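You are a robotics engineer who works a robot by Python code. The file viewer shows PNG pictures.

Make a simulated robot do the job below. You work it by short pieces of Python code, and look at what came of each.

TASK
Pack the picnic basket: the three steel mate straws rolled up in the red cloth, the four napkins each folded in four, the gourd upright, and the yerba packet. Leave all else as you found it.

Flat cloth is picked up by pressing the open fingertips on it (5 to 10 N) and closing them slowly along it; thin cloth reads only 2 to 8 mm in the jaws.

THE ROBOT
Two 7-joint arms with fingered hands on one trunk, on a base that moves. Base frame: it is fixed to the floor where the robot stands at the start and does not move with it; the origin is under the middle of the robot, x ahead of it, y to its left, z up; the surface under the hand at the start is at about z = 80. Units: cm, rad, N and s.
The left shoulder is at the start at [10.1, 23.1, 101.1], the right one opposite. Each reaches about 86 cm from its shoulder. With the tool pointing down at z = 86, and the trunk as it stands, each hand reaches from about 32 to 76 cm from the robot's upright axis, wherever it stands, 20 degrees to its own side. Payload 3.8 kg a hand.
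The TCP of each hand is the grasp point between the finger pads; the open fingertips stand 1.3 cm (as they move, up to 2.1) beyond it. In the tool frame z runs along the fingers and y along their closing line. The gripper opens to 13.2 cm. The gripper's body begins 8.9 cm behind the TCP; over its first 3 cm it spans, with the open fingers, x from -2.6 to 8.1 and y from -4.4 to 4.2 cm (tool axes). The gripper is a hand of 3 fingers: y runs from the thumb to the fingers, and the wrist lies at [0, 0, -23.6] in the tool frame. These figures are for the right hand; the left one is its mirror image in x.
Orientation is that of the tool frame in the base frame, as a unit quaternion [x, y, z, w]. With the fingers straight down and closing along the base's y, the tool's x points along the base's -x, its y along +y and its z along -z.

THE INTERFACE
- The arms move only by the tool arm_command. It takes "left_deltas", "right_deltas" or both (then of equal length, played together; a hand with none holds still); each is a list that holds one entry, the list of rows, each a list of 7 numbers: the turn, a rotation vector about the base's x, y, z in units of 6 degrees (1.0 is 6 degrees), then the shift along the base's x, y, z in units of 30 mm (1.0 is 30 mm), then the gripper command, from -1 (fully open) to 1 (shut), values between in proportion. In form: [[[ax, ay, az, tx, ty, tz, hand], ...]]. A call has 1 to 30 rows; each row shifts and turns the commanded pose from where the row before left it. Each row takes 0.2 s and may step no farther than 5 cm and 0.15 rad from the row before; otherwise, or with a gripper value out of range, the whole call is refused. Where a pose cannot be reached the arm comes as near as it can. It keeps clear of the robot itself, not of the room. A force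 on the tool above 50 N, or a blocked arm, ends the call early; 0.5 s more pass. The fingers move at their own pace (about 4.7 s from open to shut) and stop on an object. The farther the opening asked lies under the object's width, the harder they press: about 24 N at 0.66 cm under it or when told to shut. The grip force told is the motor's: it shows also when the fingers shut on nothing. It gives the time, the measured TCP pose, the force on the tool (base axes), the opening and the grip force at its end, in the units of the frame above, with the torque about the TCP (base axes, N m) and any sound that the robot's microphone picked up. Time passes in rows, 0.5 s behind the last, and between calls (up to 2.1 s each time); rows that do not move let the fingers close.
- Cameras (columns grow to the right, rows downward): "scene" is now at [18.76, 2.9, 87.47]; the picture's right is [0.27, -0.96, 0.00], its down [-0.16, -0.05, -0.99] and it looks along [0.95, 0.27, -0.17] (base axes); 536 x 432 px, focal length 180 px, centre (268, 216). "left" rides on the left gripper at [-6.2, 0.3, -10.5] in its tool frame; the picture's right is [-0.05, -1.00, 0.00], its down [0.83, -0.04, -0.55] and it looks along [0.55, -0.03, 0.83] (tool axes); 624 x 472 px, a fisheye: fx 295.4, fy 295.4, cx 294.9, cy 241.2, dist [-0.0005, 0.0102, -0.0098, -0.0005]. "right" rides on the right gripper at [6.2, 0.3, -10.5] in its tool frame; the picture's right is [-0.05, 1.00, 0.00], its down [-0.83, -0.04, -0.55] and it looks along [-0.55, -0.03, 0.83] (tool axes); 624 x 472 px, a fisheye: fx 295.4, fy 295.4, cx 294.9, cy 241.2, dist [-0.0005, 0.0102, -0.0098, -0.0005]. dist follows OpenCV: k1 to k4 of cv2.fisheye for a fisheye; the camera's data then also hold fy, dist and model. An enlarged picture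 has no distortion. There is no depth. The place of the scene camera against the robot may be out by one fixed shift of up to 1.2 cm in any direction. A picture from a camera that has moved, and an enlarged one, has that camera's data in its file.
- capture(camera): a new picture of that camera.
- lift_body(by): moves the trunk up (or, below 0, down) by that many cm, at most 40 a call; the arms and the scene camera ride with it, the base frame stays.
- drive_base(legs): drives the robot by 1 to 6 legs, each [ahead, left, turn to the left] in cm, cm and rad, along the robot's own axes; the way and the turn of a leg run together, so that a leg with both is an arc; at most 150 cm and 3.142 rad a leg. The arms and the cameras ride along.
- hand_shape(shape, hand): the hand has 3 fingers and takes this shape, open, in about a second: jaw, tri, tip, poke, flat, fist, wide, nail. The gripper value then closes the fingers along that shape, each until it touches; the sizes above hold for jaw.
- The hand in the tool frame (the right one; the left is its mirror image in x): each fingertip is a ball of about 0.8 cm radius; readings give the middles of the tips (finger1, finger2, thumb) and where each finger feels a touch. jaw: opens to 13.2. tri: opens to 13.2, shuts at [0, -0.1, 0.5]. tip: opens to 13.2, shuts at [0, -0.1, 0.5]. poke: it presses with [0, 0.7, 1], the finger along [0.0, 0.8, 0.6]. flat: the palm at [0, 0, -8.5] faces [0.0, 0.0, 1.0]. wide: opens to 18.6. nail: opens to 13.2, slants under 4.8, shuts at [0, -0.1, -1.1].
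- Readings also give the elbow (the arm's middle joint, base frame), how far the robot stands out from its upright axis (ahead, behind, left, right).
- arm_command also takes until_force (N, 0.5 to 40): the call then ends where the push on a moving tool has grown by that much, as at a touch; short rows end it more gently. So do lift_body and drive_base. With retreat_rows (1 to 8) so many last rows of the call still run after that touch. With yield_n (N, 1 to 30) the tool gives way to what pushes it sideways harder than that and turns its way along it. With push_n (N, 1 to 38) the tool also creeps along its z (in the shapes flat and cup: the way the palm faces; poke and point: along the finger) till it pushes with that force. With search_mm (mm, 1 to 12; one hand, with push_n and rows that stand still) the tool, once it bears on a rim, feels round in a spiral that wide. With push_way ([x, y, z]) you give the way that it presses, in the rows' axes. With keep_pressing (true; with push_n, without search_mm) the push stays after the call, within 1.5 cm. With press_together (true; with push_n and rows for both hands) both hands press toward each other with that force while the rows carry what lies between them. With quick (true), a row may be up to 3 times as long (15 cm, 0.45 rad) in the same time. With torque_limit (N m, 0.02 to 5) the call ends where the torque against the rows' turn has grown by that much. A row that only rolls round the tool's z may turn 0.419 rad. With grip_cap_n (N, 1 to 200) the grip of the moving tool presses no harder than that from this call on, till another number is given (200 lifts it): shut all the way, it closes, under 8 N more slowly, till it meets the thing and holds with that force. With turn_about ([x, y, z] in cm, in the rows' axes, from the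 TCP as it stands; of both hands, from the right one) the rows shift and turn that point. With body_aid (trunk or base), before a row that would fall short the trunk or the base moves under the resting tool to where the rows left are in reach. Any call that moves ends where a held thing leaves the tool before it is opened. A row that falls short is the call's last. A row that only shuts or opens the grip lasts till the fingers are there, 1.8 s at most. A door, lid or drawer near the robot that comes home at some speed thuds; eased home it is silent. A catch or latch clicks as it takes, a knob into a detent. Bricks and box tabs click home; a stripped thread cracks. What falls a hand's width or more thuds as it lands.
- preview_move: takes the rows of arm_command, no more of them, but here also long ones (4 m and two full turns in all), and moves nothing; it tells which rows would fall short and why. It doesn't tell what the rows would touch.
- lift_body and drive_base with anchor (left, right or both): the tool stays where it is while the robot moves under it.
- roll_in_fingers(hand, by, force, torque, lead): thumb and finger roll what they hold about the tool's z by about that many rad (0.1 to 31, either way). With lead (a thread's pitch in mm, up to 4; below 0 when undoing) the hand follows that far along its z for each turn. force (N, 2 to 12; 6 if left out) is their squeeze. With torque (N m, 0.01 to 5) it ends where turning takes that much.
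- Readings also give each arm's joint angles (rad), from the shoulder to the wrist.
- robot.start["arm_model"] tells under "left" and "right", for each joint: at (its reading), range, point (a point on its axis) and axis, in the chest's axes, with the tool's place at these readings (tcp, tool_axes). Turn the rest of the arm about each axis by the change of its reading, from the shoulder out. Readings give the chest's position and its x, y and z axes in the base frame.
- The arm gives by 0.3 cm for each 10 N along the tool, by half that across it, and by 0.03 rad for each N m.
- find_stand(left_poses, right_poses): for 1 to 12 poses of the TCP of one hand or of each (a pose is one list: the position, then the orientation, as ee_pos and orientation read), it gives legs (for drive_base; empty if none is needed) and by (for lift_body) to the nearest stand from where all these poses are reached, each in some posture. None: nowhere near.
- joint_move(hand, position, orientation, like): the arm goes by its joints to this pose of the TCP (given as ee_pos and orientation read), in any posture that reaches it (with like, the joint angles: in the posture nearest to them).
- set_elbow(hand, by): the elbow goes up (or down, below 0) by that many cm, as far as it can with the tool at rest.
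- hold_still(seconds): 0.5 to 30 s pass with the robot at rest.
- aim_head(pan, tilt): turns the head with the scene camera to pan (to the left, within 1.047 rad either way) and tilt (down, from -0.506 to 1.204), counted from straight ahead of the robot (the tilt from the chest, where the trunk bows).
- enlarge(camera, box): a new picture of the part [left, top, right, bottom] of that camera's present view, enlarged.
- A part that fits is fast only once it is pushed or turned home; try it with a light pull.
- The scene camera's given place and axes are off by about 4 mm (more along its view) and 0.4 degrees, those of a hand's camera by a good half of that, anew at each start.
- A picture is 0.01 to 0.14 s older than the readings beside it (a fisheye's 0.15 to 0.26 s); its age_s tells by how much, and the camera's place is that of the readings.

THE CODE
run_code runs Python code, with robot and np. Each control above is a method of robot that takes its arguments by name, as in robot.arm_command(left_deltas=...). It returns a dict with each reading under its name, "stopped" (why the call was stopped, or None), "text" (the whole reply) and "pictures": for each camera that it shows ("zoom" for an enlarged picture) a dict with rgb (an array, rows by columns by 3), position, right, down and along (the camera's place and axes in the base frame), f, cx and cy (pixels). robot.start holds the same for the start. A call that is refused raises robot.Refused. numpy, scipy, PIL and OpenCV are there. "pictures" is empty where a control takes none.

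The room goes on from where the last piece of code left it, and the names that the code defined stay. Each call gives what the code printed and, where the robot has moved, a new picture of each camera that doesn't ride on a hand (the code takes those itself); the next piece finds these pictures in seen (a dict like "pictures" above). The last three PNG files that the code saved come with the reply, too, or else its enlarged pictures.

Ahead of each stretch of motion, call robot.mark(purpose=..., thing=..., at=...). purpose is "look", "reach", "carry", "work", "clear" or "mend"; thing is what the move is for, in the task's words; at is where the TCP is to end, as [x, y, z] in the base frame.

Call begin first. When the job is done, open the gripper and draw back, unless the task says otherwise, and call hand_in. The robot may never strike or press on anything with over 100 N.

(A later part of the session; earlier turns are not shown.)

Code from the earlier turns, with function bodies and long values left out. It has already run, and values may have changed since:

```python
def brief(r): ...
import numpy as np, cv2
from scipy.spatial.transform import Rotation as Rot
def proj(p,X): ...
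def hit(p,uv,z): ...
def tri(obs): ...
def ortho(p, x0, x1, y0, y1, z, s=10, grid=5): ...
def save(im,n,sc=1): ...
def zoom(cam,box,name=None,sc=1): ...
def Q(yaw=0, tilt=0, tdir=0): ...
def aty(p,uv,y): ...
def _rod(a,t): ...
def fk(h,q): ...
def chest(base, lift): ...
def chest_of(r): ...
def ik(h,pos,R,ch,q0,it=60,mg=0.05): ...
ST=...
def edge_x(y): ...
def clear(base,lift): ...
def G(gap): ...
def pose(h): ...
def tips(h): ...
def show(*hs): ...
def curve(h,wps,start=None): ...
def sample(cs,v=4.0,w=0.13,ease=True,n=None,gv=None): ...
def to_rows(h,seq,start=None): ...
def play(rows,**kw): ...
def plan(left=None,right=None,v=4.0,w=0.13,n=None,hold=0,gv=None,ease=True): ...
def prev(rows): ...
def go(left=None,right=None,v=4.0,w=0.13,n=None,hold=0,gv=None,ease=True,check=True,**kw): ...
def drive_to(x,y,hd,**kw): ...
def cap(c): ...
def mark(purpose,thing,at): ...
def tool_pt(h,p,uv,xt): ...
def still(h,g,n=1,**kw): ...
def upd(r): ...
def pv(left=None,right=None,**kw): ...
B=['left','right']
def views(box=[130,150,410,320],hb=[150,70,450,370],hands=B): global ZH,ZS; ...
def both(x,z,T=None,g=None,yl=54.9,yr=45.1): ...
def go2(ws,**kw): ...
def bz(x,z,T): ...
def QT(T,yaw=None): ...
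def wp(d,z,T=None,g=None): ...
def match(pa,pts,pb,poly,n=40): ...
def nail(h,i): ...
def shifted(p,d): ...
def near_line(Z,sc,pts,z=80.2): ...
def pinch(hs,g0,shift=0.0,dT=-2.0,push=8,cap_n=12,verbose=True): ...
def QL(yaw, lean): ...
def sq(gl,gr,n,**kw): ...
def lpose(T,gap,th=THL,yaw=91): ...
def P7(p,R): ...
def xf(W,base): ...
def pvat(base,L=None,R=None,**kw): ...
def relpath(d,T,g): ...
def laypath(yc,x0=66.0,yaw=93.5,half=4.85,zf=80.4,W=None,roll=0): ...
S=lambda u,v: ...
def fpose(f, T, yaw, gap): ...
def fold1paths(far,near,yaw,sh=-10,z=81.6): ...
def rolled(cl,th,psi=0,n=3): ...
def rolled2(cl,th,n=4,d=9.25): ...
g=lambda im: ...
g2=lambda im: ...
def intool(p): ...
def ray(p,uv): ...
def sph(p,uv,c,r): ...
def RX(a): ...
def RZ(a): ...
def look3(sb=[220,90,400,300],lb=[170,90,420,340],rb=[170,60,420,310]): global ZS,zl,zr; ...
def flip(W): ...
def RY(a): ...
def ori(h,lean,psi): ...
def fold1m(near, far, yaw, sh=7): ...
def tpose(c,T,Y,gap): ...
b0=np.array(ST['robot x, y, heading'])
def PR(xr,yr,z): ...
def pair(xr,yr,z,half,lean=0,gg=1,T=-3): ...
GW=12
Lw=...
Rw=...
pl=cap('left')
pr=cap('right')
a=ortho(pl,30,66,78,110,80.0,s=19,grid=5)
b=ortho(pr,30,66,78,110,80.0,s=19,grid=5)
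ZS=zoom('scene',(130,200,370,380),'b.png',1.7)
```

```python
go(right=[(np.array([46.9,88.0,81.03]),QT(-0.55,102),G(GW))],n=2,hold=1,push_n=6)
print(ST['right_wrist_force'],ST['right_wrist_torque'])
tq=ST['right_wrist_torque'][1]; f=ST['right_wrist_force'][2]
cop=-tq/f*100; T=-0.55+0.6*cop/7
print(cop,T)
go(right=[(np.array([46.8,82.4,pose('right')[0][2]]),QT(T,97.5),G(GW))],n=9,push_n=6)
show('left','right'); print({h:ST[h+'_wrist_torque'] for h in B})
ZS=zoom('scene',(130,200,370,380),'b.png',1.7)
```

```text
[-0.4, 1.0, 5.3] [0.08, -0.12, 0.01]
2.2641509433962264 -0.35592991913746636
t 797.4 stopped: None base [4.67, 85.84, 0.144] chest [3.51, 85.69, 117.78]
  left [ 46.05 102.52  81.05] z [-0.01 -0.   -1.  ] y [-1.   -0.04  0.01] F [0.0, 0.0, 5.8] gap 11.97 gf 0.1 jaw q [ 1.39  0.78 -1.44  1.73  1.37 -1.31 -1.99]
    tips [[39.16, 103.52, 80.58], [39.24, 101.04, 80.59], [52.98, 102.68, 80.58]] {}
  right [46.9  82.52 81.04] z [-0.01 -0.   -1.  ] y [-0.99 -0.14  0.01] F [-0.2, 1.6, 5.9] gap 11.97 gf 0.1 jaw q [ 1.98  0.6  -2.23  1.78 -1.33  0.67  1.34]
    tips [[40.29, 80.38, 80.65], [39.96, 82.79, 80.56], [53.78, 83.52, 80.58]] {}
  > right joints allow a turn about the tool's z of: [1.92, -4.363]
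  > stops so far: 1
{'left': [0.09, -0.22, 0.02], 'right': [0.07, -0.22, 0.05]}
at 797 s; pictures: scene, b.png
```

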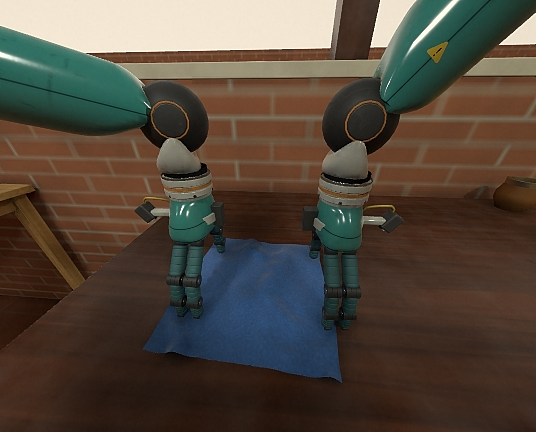

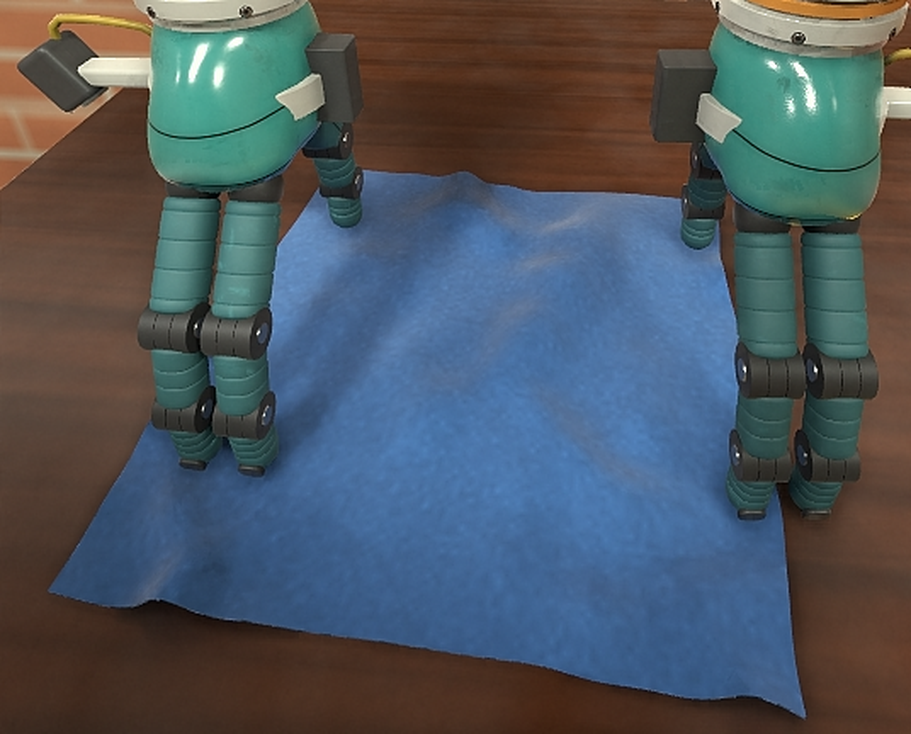

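```python
pl=cap('left'); pr=cap('right')
a=ortho(pl,28,64,78,110,80.0,s=19,grid=2); b=ortho(pr,28,64,78,110,80.0,s=19,grid=2)
save(np.hstack([a,b]),'a.png',1)
for n,uv in dict(nl=(49,591),nr=(805,716)).items():
    print(n,hit(ZS,np.array(uv)/1.7,80.0).round(1))
FP,w=fold1m((35.8,93.9),(55.0,93.9),0)
up={h:(pose(h)[0]+[0,0,4],pose(h)[1],G(10)) for h in B}
La=[up['left'],(np.array([39,100,89]),QT(0,140),G(6))]+FP['left'][0]
Ra=[up['right'],(np.array([53,87,89]),QT(0,140),G(6))]+FP['right'][0]
print(pv(La,Ra))
for bb in [tuple(b0),(2,86,0.144),(2,88,0.05)]:
    print(bb,pvat(bb,La[1:]+FP['left'][1]+FP['left'][2],Ra[1:]+FP['right'][1]+FP['right'][2],v=5))
```

```text
nl [ 34.9 106.1  80. ]
nr [35.1 82.1 80. ]
(16, ['every row is in reach'])
(np.float64(4.67), np.float64(85.84), np.float64(0.144)) (21, ['every row is in reach'])
(2, 86, 0.144) (21, ['every row is in reach'])
(2, 88, 0.05) (22, ['every row is in reach'])
at 797 s; pictures: scene, a.png
```

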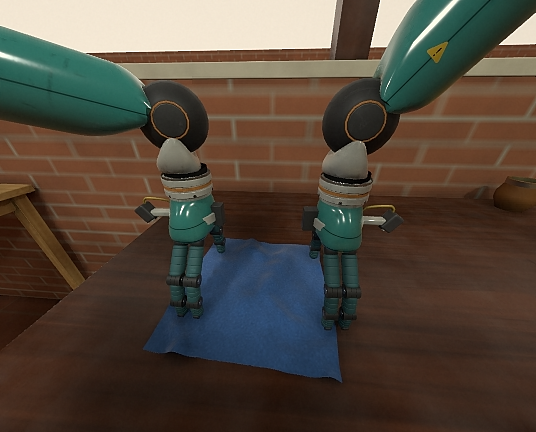

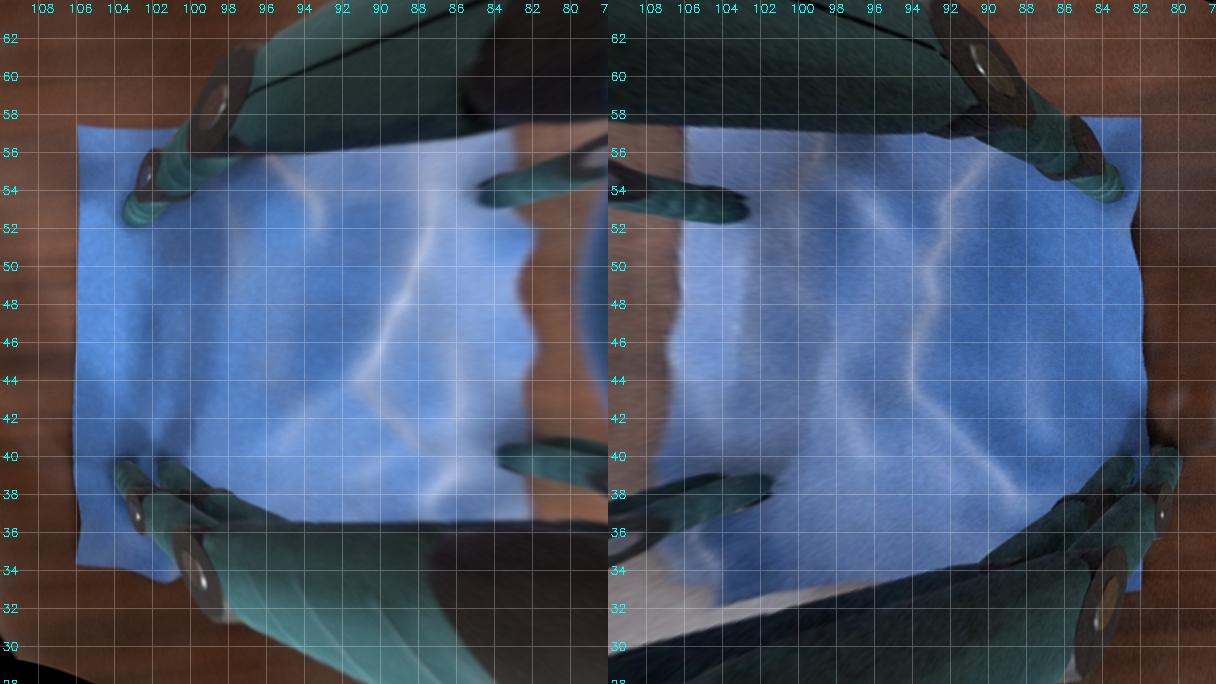

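```python
mark('reach','blue napkin',[35.8,93.9,81.6])
go(La[:-1],Ra[:-1],v=3.5)
show('left','right')
pl=cap('left'); pr=cap('right')
a=ortho(pl,28,44,78,110,80.0,s=36,grid=2); b=ortho(pr,48,64,78,110,80.0,s=36,grid=2)
save(np.vstack([b,a]),'a.png',1)
```

```text
t 800.7 stopped: None base [4.67, 85.84, 0.144] chest [3.63, 85.69, 117.79]
  left [35.77 93.89 86.28] z [ 0.   -0.02 -1.  ] y [ 0.   -1.    0.02] F [0.3, -0.3, 0.3] gap 3.5 gf 0.1 jaw q [ 1.4   0.67 -1.34  2.1   1.32 -1.5  -0.  ]
    tips [[34.6, 91.37, 85.9], [37.04, 91.3, 85.79], [35.77, 96.25, 85.96]] {}
  right [54.9  93.75 86.36] z [ 0.   -0.02 -1.  ] y [-0.   -1.    0.02] F [-0.3, 0.1, 0.0] gap 3.56 gf 0.1 jaw q [ 1.85  0.39 -1.85  1.2  -1.22  1.13 -0.35]
    tips [[56.11, 91.28, 85.97], [53.73, 91.06, 85.95], [54.92, 96.24, 85.91]] {}
  > left joints allow a turn about the tool's z of: [2.967, -3.142]
  > right joints allow a turn about the tool's z of: [3.665, -2.618]
  > stops so far: 1
at 801 s; pictures: scene, a.png
```

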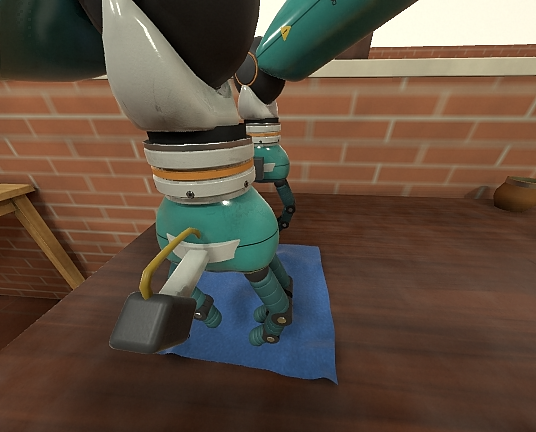

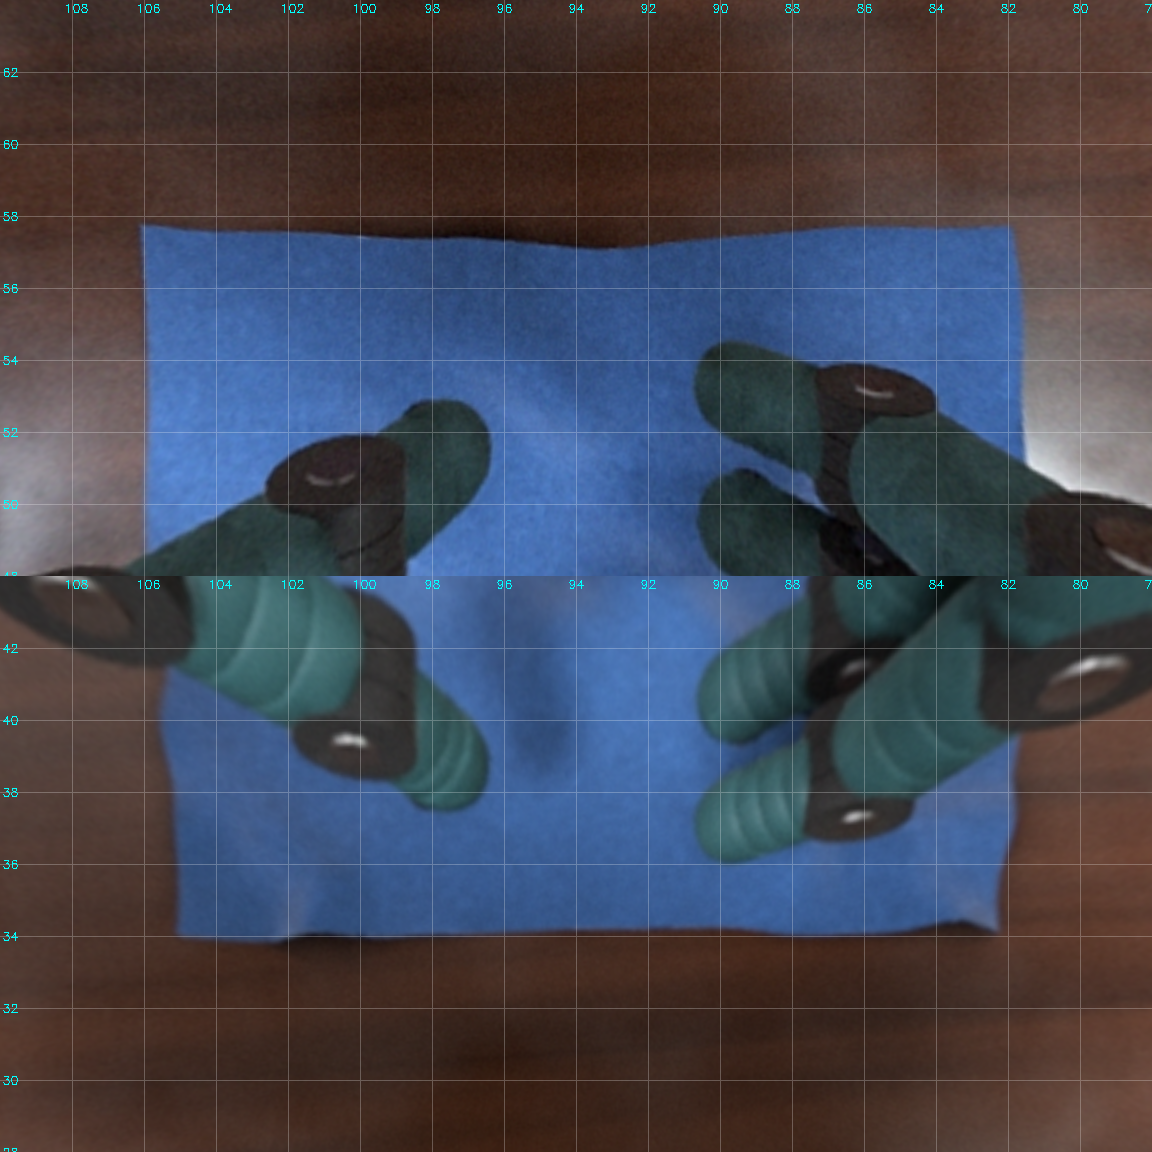

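```python
FP,w=fold1m((36.3,93.8),(55.1,94.2),0.6)
mark('reach','blue napkin',[36.3,93.8,81.6])
go(FP['left'][0][1:],FP['right'][0][1:],v=2)
mark('work','blue napkin',[36.3,93.8,81.0])
pinch(B,3.7,shift=0,dT=-3,push=9)
show('left','right')
pl=cap('left'); pr=cap('right')
a=ortho(pl,28,44,78,110,80.0,s=36,grid=2); b=ortho(pr,48,64,78,110,80.0,s=36,grid=2)
save(np.vstack([b,a]),'c.png',1)
look3((130,200,370,400),(170,90,420,340),(170,90,420,340))
```

```text
press {'left': (12.4, -0.06, 3.88), 'right': (11.7, -0.06, 3.69)}
t 805.4 stopped: None base [4.67, 85.84, 0.144] chest [3.49, 85.68, 117.78]
  left [36.26 93.67 80.98] z [ 0.   -0.06 -1.  ] y [ 0.   -1.    0.06] F [0.1, -0.7, 8.9] gap 0.68 gf 12.1 jaw q [ 1.3   0.65 -1.4   2.02  1.2  -1.4  -0.07]
    tips [[35.11, 92.91, 80.65], [37.47, 92.94, 80.82], [36.26, 94.34, 80.84]] {'left_touch': [None, None, [-0.23, -0.75, 1.14]]}
  right [55.17 94.25 80.89] z [ 0.   -0.06 -1.  ] y [ 0.01 -1.    0.06] F [-1.2, 0.0, 9.8] gap 0.78 gf 12.5 jaw q [ 1.76  0.27 -1.9   1.04 -1.23  1.1  -0.4 ]
    tips [[56.45, 93.47, 80.58], [53.99, 93.52, 80.62], [55.17, 94.89, 80.79]] {'right_touch': [None, None, [-0.4, -0.63, 1.21]]}
  > left joints allow a turn about the tool's z of: [2.967, -3.491]
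  > right joints allow a turn about the tool's z of: [3.665, -2.618]
  > stops so far: 1
at 806 s; pictures: scene, c.png, a.png, b.png
```

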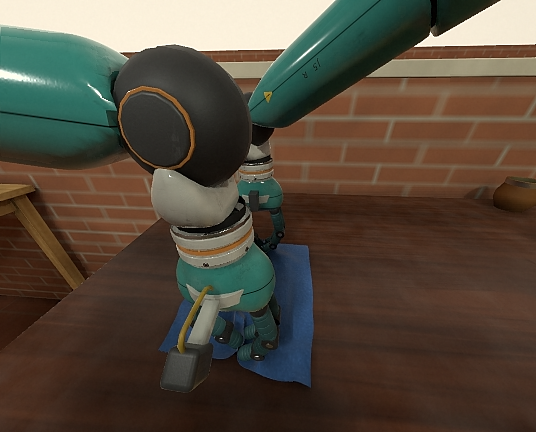

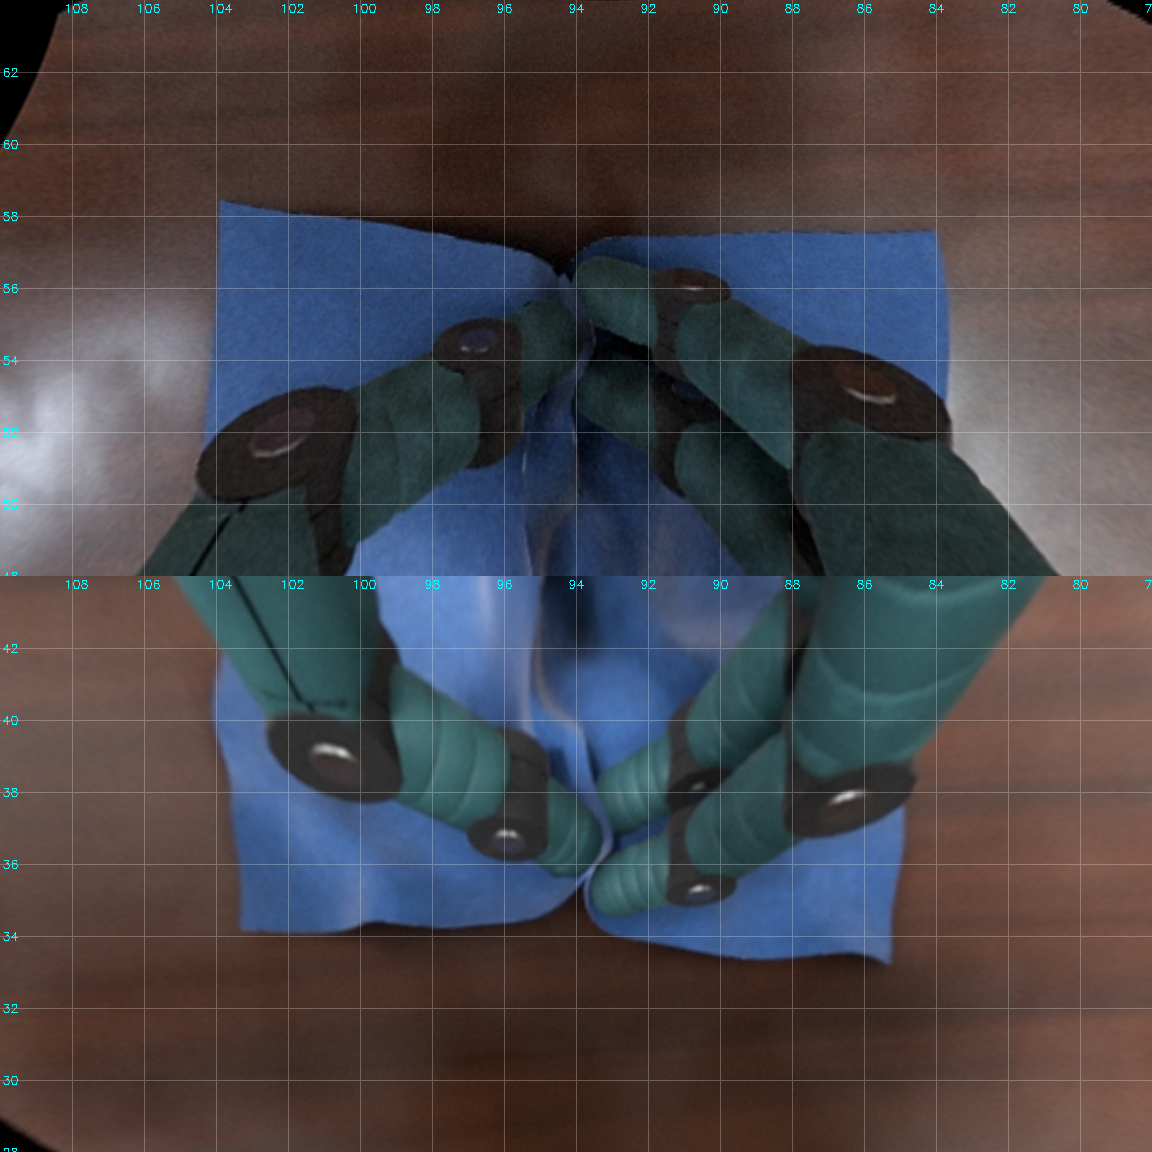

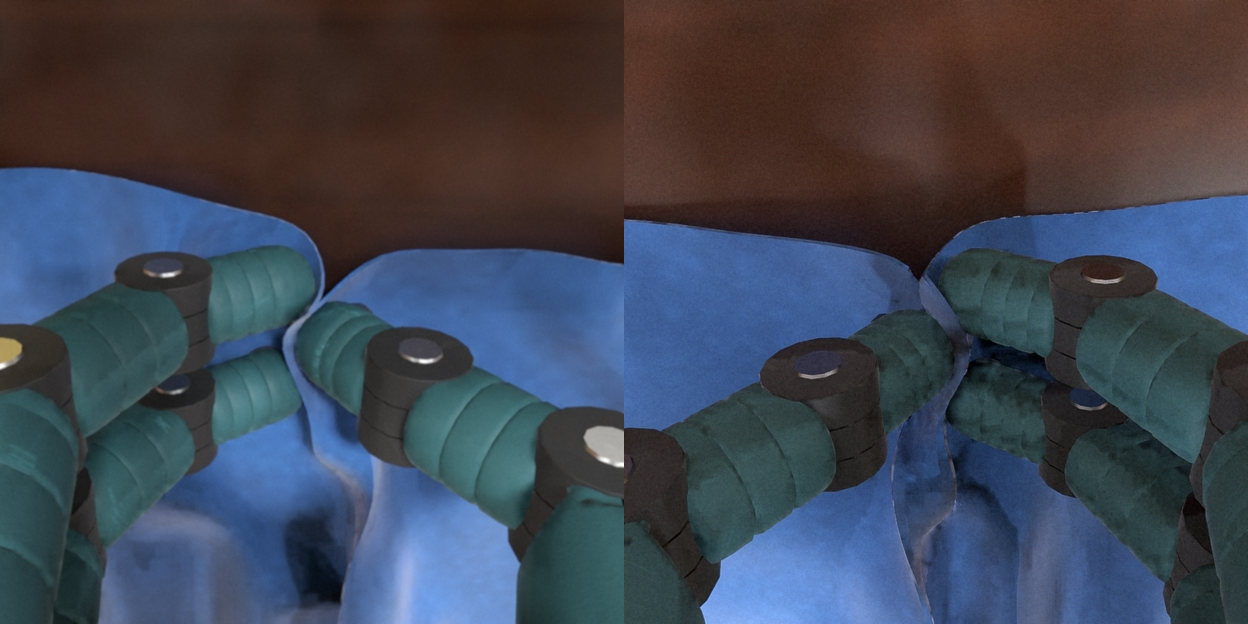

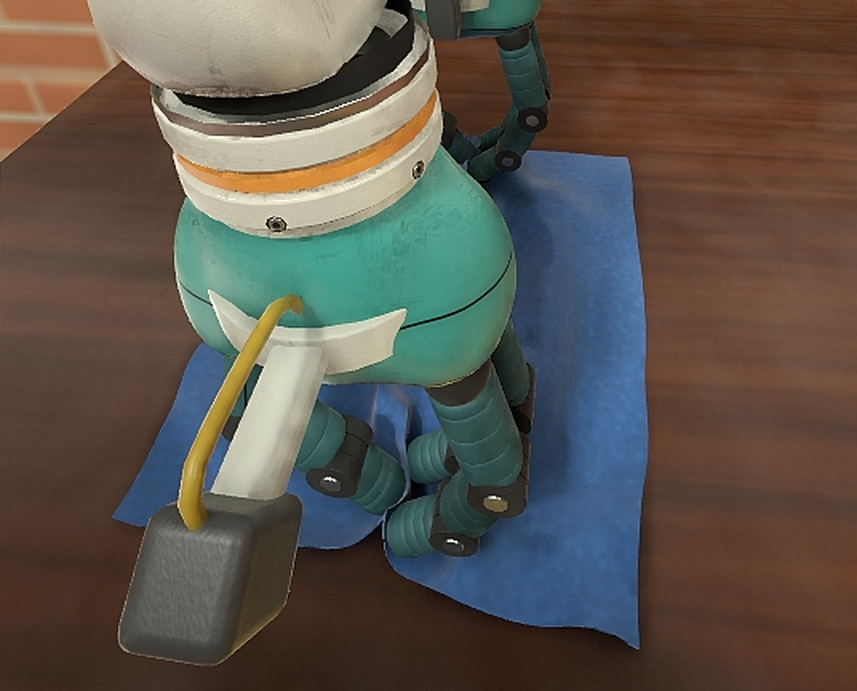

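```python
mark('work','blue napkin',list(FP['left'][1][-1][0].round(1)))
go(FP['left'][1],FP['right'][1],v=2)
show('left','right')
pl=cap('left'); pr=cap('right')
im=np.hstack([pl['rgb'],pr['rgb']]); save(im,'a.png',1)
ZS=zoom('scene',(90,160,330,380),'b.png',1.7)
```

```text
t 807.9 stopped: None base [4.67, 85.84, 0.144] chest [3.59, 85.68, 117.8]
  left [ 36.22 100.97  93.29] z [-0.  0. -1.] y [ 0.01 -1.   -0.  ] F [0.2, -0.5, 0.4] gap 0.43 gf 12.1 jaw q [ 1.45  0.92 -1.21  2.21  1.51 -1.57 -0.11]
    tips [[35.07, 100.35, 92.89], [37.46, 100.38, 92.88], [36.22, 101.62, 93.13]] {}
  right [ 54.93 101.12  93.26] z [-0. -0. -1.] y [ 0.01 -1.    0.  ] F [-0.2, -0.1, 0.1] gap 0.62 gf 11.7 jaw q [ 1.94  0.22 -1.75  0.93 -1.12  1.3  -0.44]
    tips [[56.05, 100.51, 92.97], [53.75, 100.4, 92.96], [54.92, 101.76, 93.2]] {}
  > left joints allow a turn about the tool's z of: [2.793, -3.142]
  > right joints allow a turn about the tool's z of: [3.84, -2.618]
  > stops so far: 1
at 809 s; pictures: scene, a.png, b.png
```

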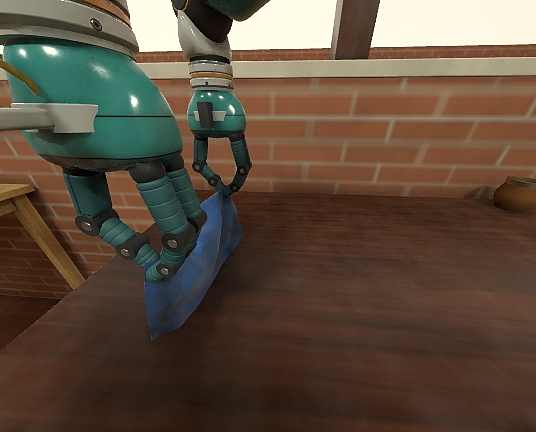

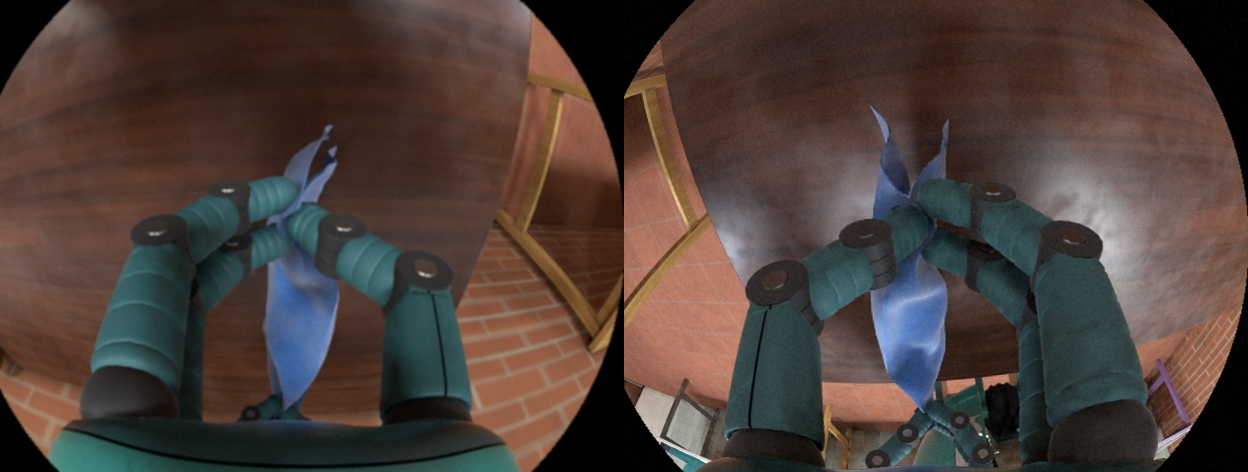

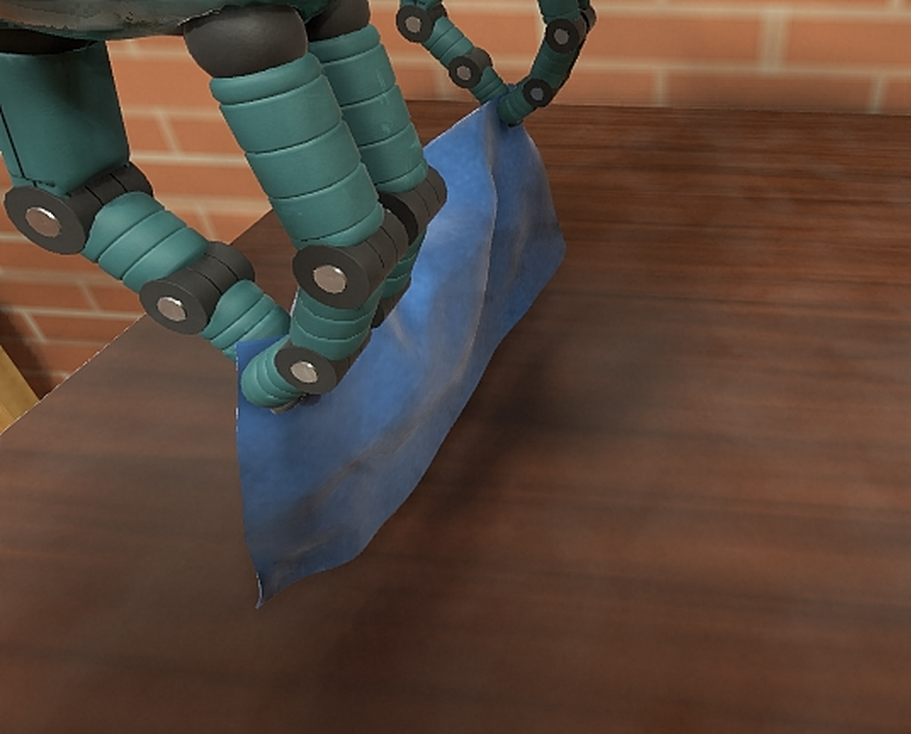

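```python
SR=[(p_+[0.25,0,0],R_,g_) for p_,R_,g_ in FP['right'][2]]
mark('work','blue napkin',list(FP['left'][2][-1][0].round(1)))
go(FP['left'][2],SR,v=1.8)
show('left','right')
pl=cap('left'); pr=cap('right')
a=ortho(pl,28,44,76,108,80.0,s=36,grid=2); b=ortho(pr,48,64,76,108,80.0,s=36,grid=2)
save(np.vstack([b,a]),'c.png',1)
```

```text
t 811.4 stopped: None base [4.67, 85.84, 0.144] chest [3.56, 85.7, 117.82]
  left [36.45 85.   81.98] z [-0.    0.4  -0.92] y [ 0.01 -0.91 -0.4 ] F [0.4, -1.1, -0.1] gap 0.43 gf 11.7 jaw q [ 1.55  0.07 -1.52  1.5   1.36 -1.77  0.07]
    tips [[35.3, 84.59, 81.36], [37.69, 84.62, 81.36], [36.45, 85.66, 82.1]] {}
  right [55.55 85.38 81.98] z [-0.01  0.41 -0.91] y [ 0.01 -0.91 -0.41] F [-0.1, -0.2, 0.8] gap 0.59 gf 12.4 jaw q [ 1.57  0.85 -1.76  1.53 -1.24  0.69 -0.63]
    tips [[56.66, 84.95, 81.46], [54.36, 84.85, 81.41], [55.54, 85.99, 82.19]] {}
  > left joints allow a turn about the tool's z of: [2.967, -2.967]
  > right joints allow a turn about the tool's z of: [4.712, -2.443]
  > stops so far: 1
at 811 s; pictures: scene, c.png
```

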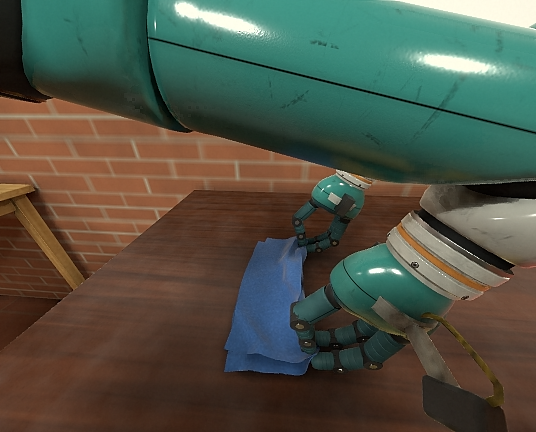

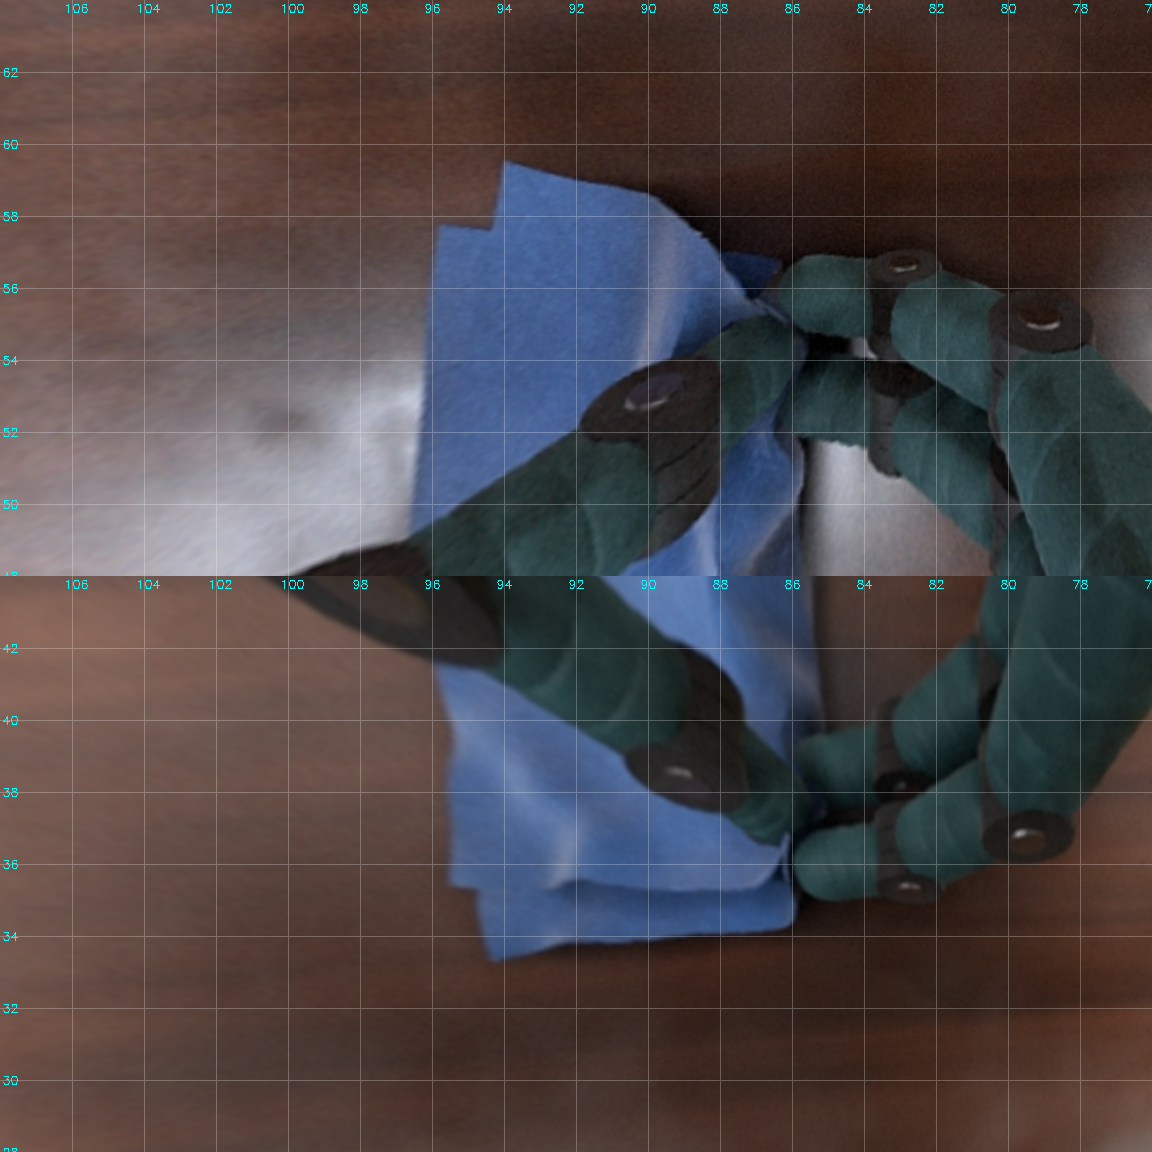

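```python
Y=180.6
def rel1(h):
    p0=pose(h)[0]
    return [(p0+w*1+[0,0,0.1],QT(16,Y),G(2.2)),(p0+w*2.4+[0,0,0.5],QT(10,Y),G(3)),(p0+w*2.4+[0,0,4],QT(4,Y),G(3)),(p0-w*4+[0,0,7],QT(-10,Y),G(3))]
RL=rel1('left'); RR=rel1('right')
mark('clear','blue napkin',list(RL[-1][0].round(1)))
go(RL[:2],RR[:2],n=6); go(RL[2:],RR[2:],v=2.5)
show('left','right')
pl=cap('left'); pr=cap('right')
a=ortho(pl,28,47,76,108,80.0,s=32,grid=2); b=ortho(pr,45,64,76,108,80.0,s=32,grid=2)
save(np.vstack([b,a]),'c.png',1)
ZS=zoom('scene',(190,210,370,400),'b.png',1.7)
```

```text
t 814.7 stopped: None base [4.67, 85.84, 0.144] chest [3.58, 85.66, 117.81]
  left [36.31 89.04 88.97] z [ 0.   -0.17 -0.99] y [ 0.01 -0.99  0.17] F [-0.2, 0.1, 0.2] gap 3.07 gf 0.1 jaw q [ 1.39  0.63 -1.24  2.08  1.35 -1.44  0.  ]
    tips [[35.12, 86.69, 88.88], [37.51, 86.71, 88.87], [36.26, 91.3, 88.15]] {}
  right [55.42 89.45 88.96] z [ 0.   -0.17 -0.99] y [ 0.01 -0.99  0.17] F [0.0, 0.1, -0.2] gap 2.98 gf 0.0 jaw q [ 1.91  0.42 -1.89  1.22 -1.21  1.26 -0.37]
    tips [[56.67, 87.14, 88.85], [54.26, 87.13, 88.81], [55.44, 91.76, 88.1]] {}
  > left joints allow a turn about the tool's z of: [2.967, -3.142]
  > right joints allow a turn about the tool's z of: [3.665, -2.618]
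  > stops so far: 1
at 815 s; pictures: scene, c.png, b.png
```

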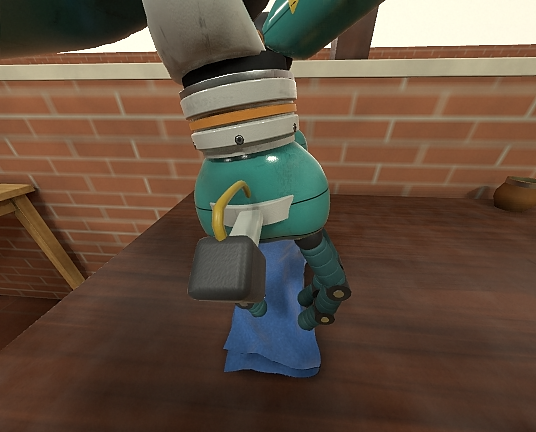

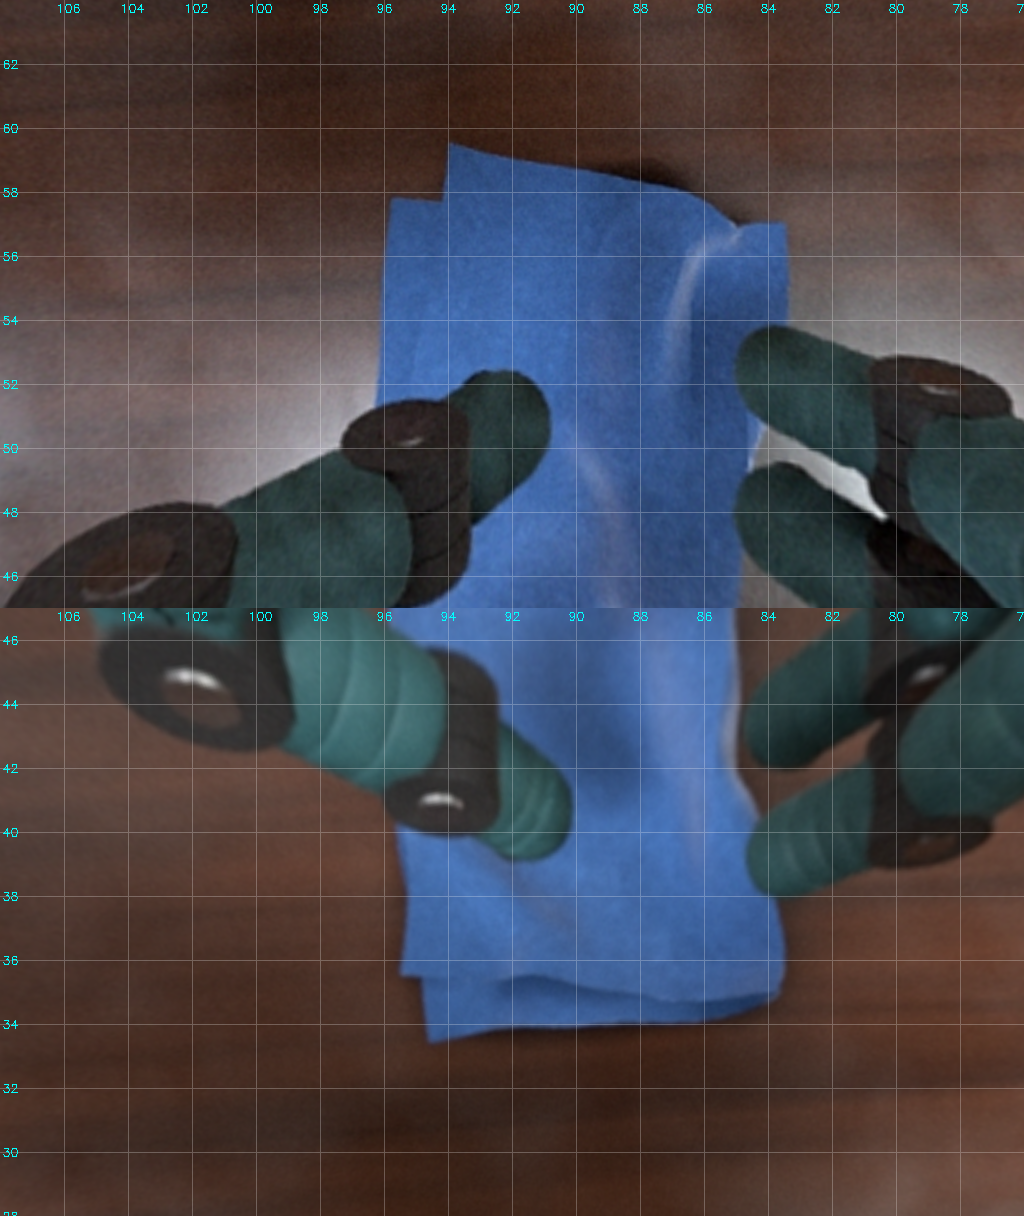

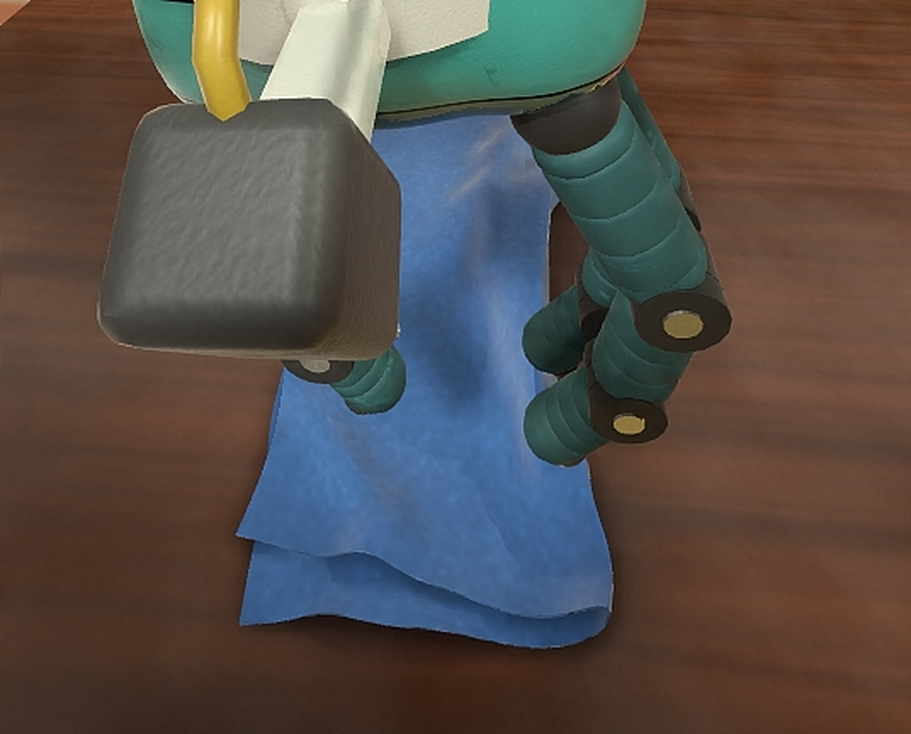

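```python
T=-25
a0=np.array([34.4,93.3,80.8]); a1=a0+[0.4,0.5,0]
c0=np.array([58.55,92.7,80.8]); c1=c0+[-0.5,1.7,0]
Lh=[tpose(a0+[0.3,-0.3,3.5],T+5,Y,3),tpose(a0+[0,0,1.2],T,Y,3)]; Rh=[tpose(c0+[-0.5,-0.2,3.5],T+5,Y,3),tpose(c0+[0,0,1.2],T,Y,3)]
print(pv(Lh+[tpose(a0,T,Y,3),tpose(a1,T,Y,3)],Rh+[tpose(c0,T,Y,3),tpose(c1,T,Y,3)]))
mark('reach','blue napkin',list(tpose(a0,T,Y,3)[0].round(1)))
go(Lh,Rh,v=2.5)
show('left','right')
pl=cap('left'); pr=cap('right')
a=ortho(pl,30,42,84,100,80.0,s=40,grid=1); b=ortho(pr,52,64,84,100,80.0,s=40,grid=1)
save(np.hstack([a,b]),'c.png',1)
```

```text
(4, ['right hand would fall short: row 4 (row 4: the arm is stretched; short by 1.8 cm and 0.0 rad; the last pose is in reach with the trunk moved by -10.0 cm; with body_aid the robot looks for a place from which the rows are in reach)'])
t 816.2 stopped: None base [4.67, 85.84, 0.144] chest [3.68, 85.73, 117.73]
  left [34.48 91.42 83.41] z [ 0.01 -0.42 -0.91] y [ 0.01 -0.91  0.42] F [-0.1, 0.6, 0.4] gap 3.07 gf 0.0 jaw q [ 1.11  0.83 -1.23  2.18  1.21 -1.13 -0.18]
    tips [[33.29, 89.12, 83.93], [35.68, 89.15, 83.93], [34.43, 93.39, 82.03]] {}
  right [58.61 90.76 83.37] z [ 0.   -0.42 -0.91] y [ 0.02 -0.91  0.42] F [-0.4, -0.2, -0.8] gap 2.98 gf 0.0 jaw q [ 1.71 -0.09 -2.02  0.31 -1.22  1.56 -0.73]
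    tips [[59.88, 88.51, 83.86], [57.47, 88.47, 83.84], [58.61, 92.76, 81.94]] {}
  > left joints allow a turn about the tool's z of: [2.967, -3.665]
  > right joints allow a turn about the tool's z of: [3.84, -2.269]
  > stops so far: 1
at 816 s; pictures: scene, c.png
```

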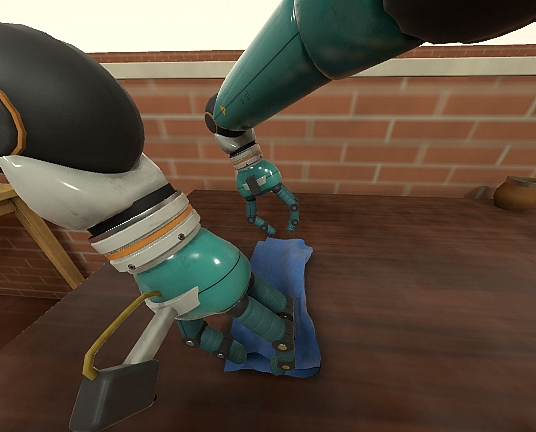

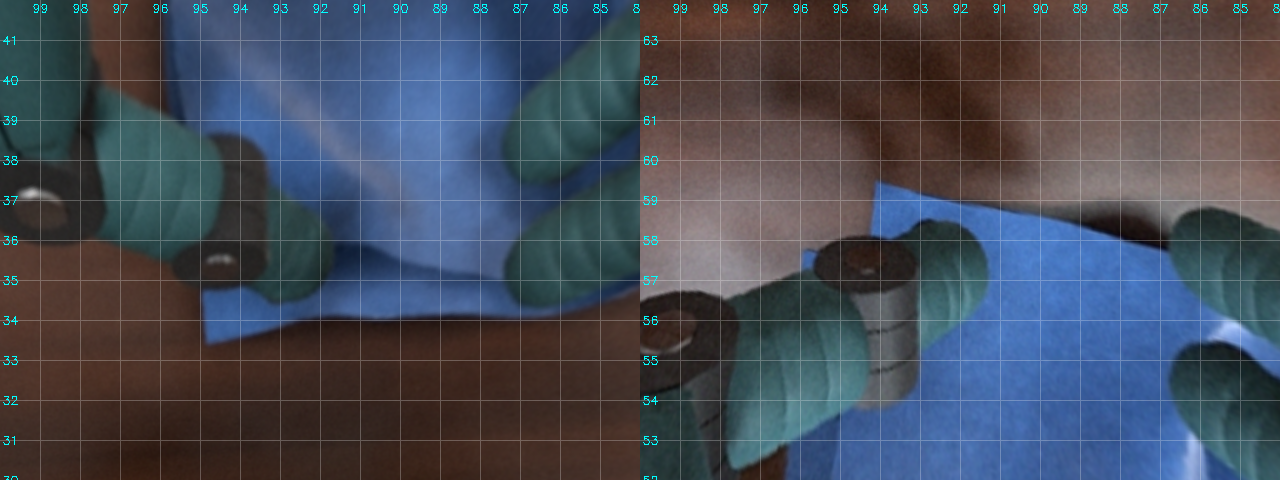

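```python
def tp2(c,T,Y,gap,lean):
    R_=Rot.from_euler('y',-lean,degrees=True)*QT(T,Y); return (np.array(c,float)-R_.apply([0,-(gap/2+0.87),0.42]),R_,G(gap))
c0=np.array([58.45,92.9,80.75]); c1=c0+[-0.45,1.7,0]; a0=np.array([34.45,93.6,80.75]); a1=a0+[0.4,0.4,0]
Rd=[tp2(c0+[0,0,0.7],-21,Y,3,10),tp2(c0,-20,Y,3,14)]
print(Rd[-1][1].apply([0,0,1]))
print(pv([tpose(a0,T,Y,3),tpose(a0,T,Y,3),tpose(a1,T,Y,3)],Rd+[tp2(c1,-20,Y,3,14)]))
go([tpose(a0+[0,0,0.6],T,Y,3),tpose(a0,T,Y,3)],Rd,n=3)
still(B,G(3),3,push_n=4,push_way=[0,0,-1])
show('left','right')
mark('work','blue napkin',list(tp2(c1,-20,Y,3,14)[0].round(1)))
pL,RL_=pose('left'); pR,RR_=pose('right')
go([(pL+(a1-a0),RL_,G(3))],[(pR+(c1-c0),RR_,G(3))],n=5,push_n=4,push_way=[0,0,-1])
show('left','right')
pl=cap('left'); pr=cap('right')
a=ortho(pl,30,42,82,100,80.0,s=35,grid=1); b=ortho(pr,52,64,82,100,80.0,s=35,grid=1)
save(np.hstack([a,b]),'c.png',1)
ZS=zoom('scene',(210,210,340,400),'b.png',1.7)
```

```text
[ 0.23 -0.34 -0.91]
(4, ['every row is in reach'])
t 818.4 stopped: None base [4.67, 85.84, 0.144] chest [3.6, 85.72, 117.74]
  left [34.42 91.63 82.06] z [ 0.   -0.42 -0.91] y [ 0.01 -0.91  0.42] F [0.0, 2.1, 5.7] gap 2.98 gf 0.0 jaw q [ 1.09  0.82 -1.25  2.15  1.19 -1.11 -0.21]
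    tips [[33.24, 89.33, 82.59], [35.63, 89.36, 82.57], [34.41, 93.59, 80.74]] {'left_touch': [None, None, [0.22, -2.53, 1.43]]}
  right [58.18 90.8  81.86] z [ 0.24 -0.34 -0.91] y [-0.08 -0.94  0.33] F [-0.4, 0.3, 5.3] gap 2.94 gf 0.0 jaw q [ 1.86  0.14 -2.09  1.01 -1.36  1.2  -0.18]
    tips [[59.31, 88.5, 82.46], [56.99, 88.49, 81.83], [58.47, 92.81, 80.77]] {'right_touch': [None, None, [-0.48, -2.49, 1.43]]}
  > left joints allow a turn about the tool's z of: [5.76, -3.84]
  > right joints allow a turn about the tool's z of: [3.316, -2.793]
  > stops so far: 1
t 819.8 stopped: None base [4.67, 85.84, 0.144] chest [3.61, 85.67, 117.74]
  left [34.75 91.83 82.14] z [-0.   -0.42 -0.91] y [ 0.01 -0.91  0.42] F [-0.8, -0.7, 4.6] gap 2.94 gf 0.1 jaw q [ 1.09  0.83 -1.24  2.14  1.21 -1.11 -0.22]
    tips [[33.57, 89.53, 82.67], [35.96, 89.56, 82.65], [34.75, 93.83, 80.73]] {'left_touch': [None, None, [0.35, -2.6, 1.46]]}
  right [57.84 92.34 81.99] z [ 0.24 -0.34 -0.91] y [-0.08 -0.94  0.33] F [0.6, -2.0, 4.6] gap 2.94 gf 0.0 jaw q [ 1.85  0.09 -2.08  0.95 -1.36  1.23 -0.19]
    tips [[58.97, 90.04, 82.6], [56.64, 90.03, 81.96], [58.07, 94.44, 80.84]] {'right_touch': [None, None, [-0.51, -2.68, 1.35]]}
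  > left joints allow a turn about the tool's z of: [5.76, -3.84]
  > right joints allow a turn about the tool's z of: [3.316, -2.793]
  > stops so far: 1
at 820 s; pictures: scene, c.png, b.png
```

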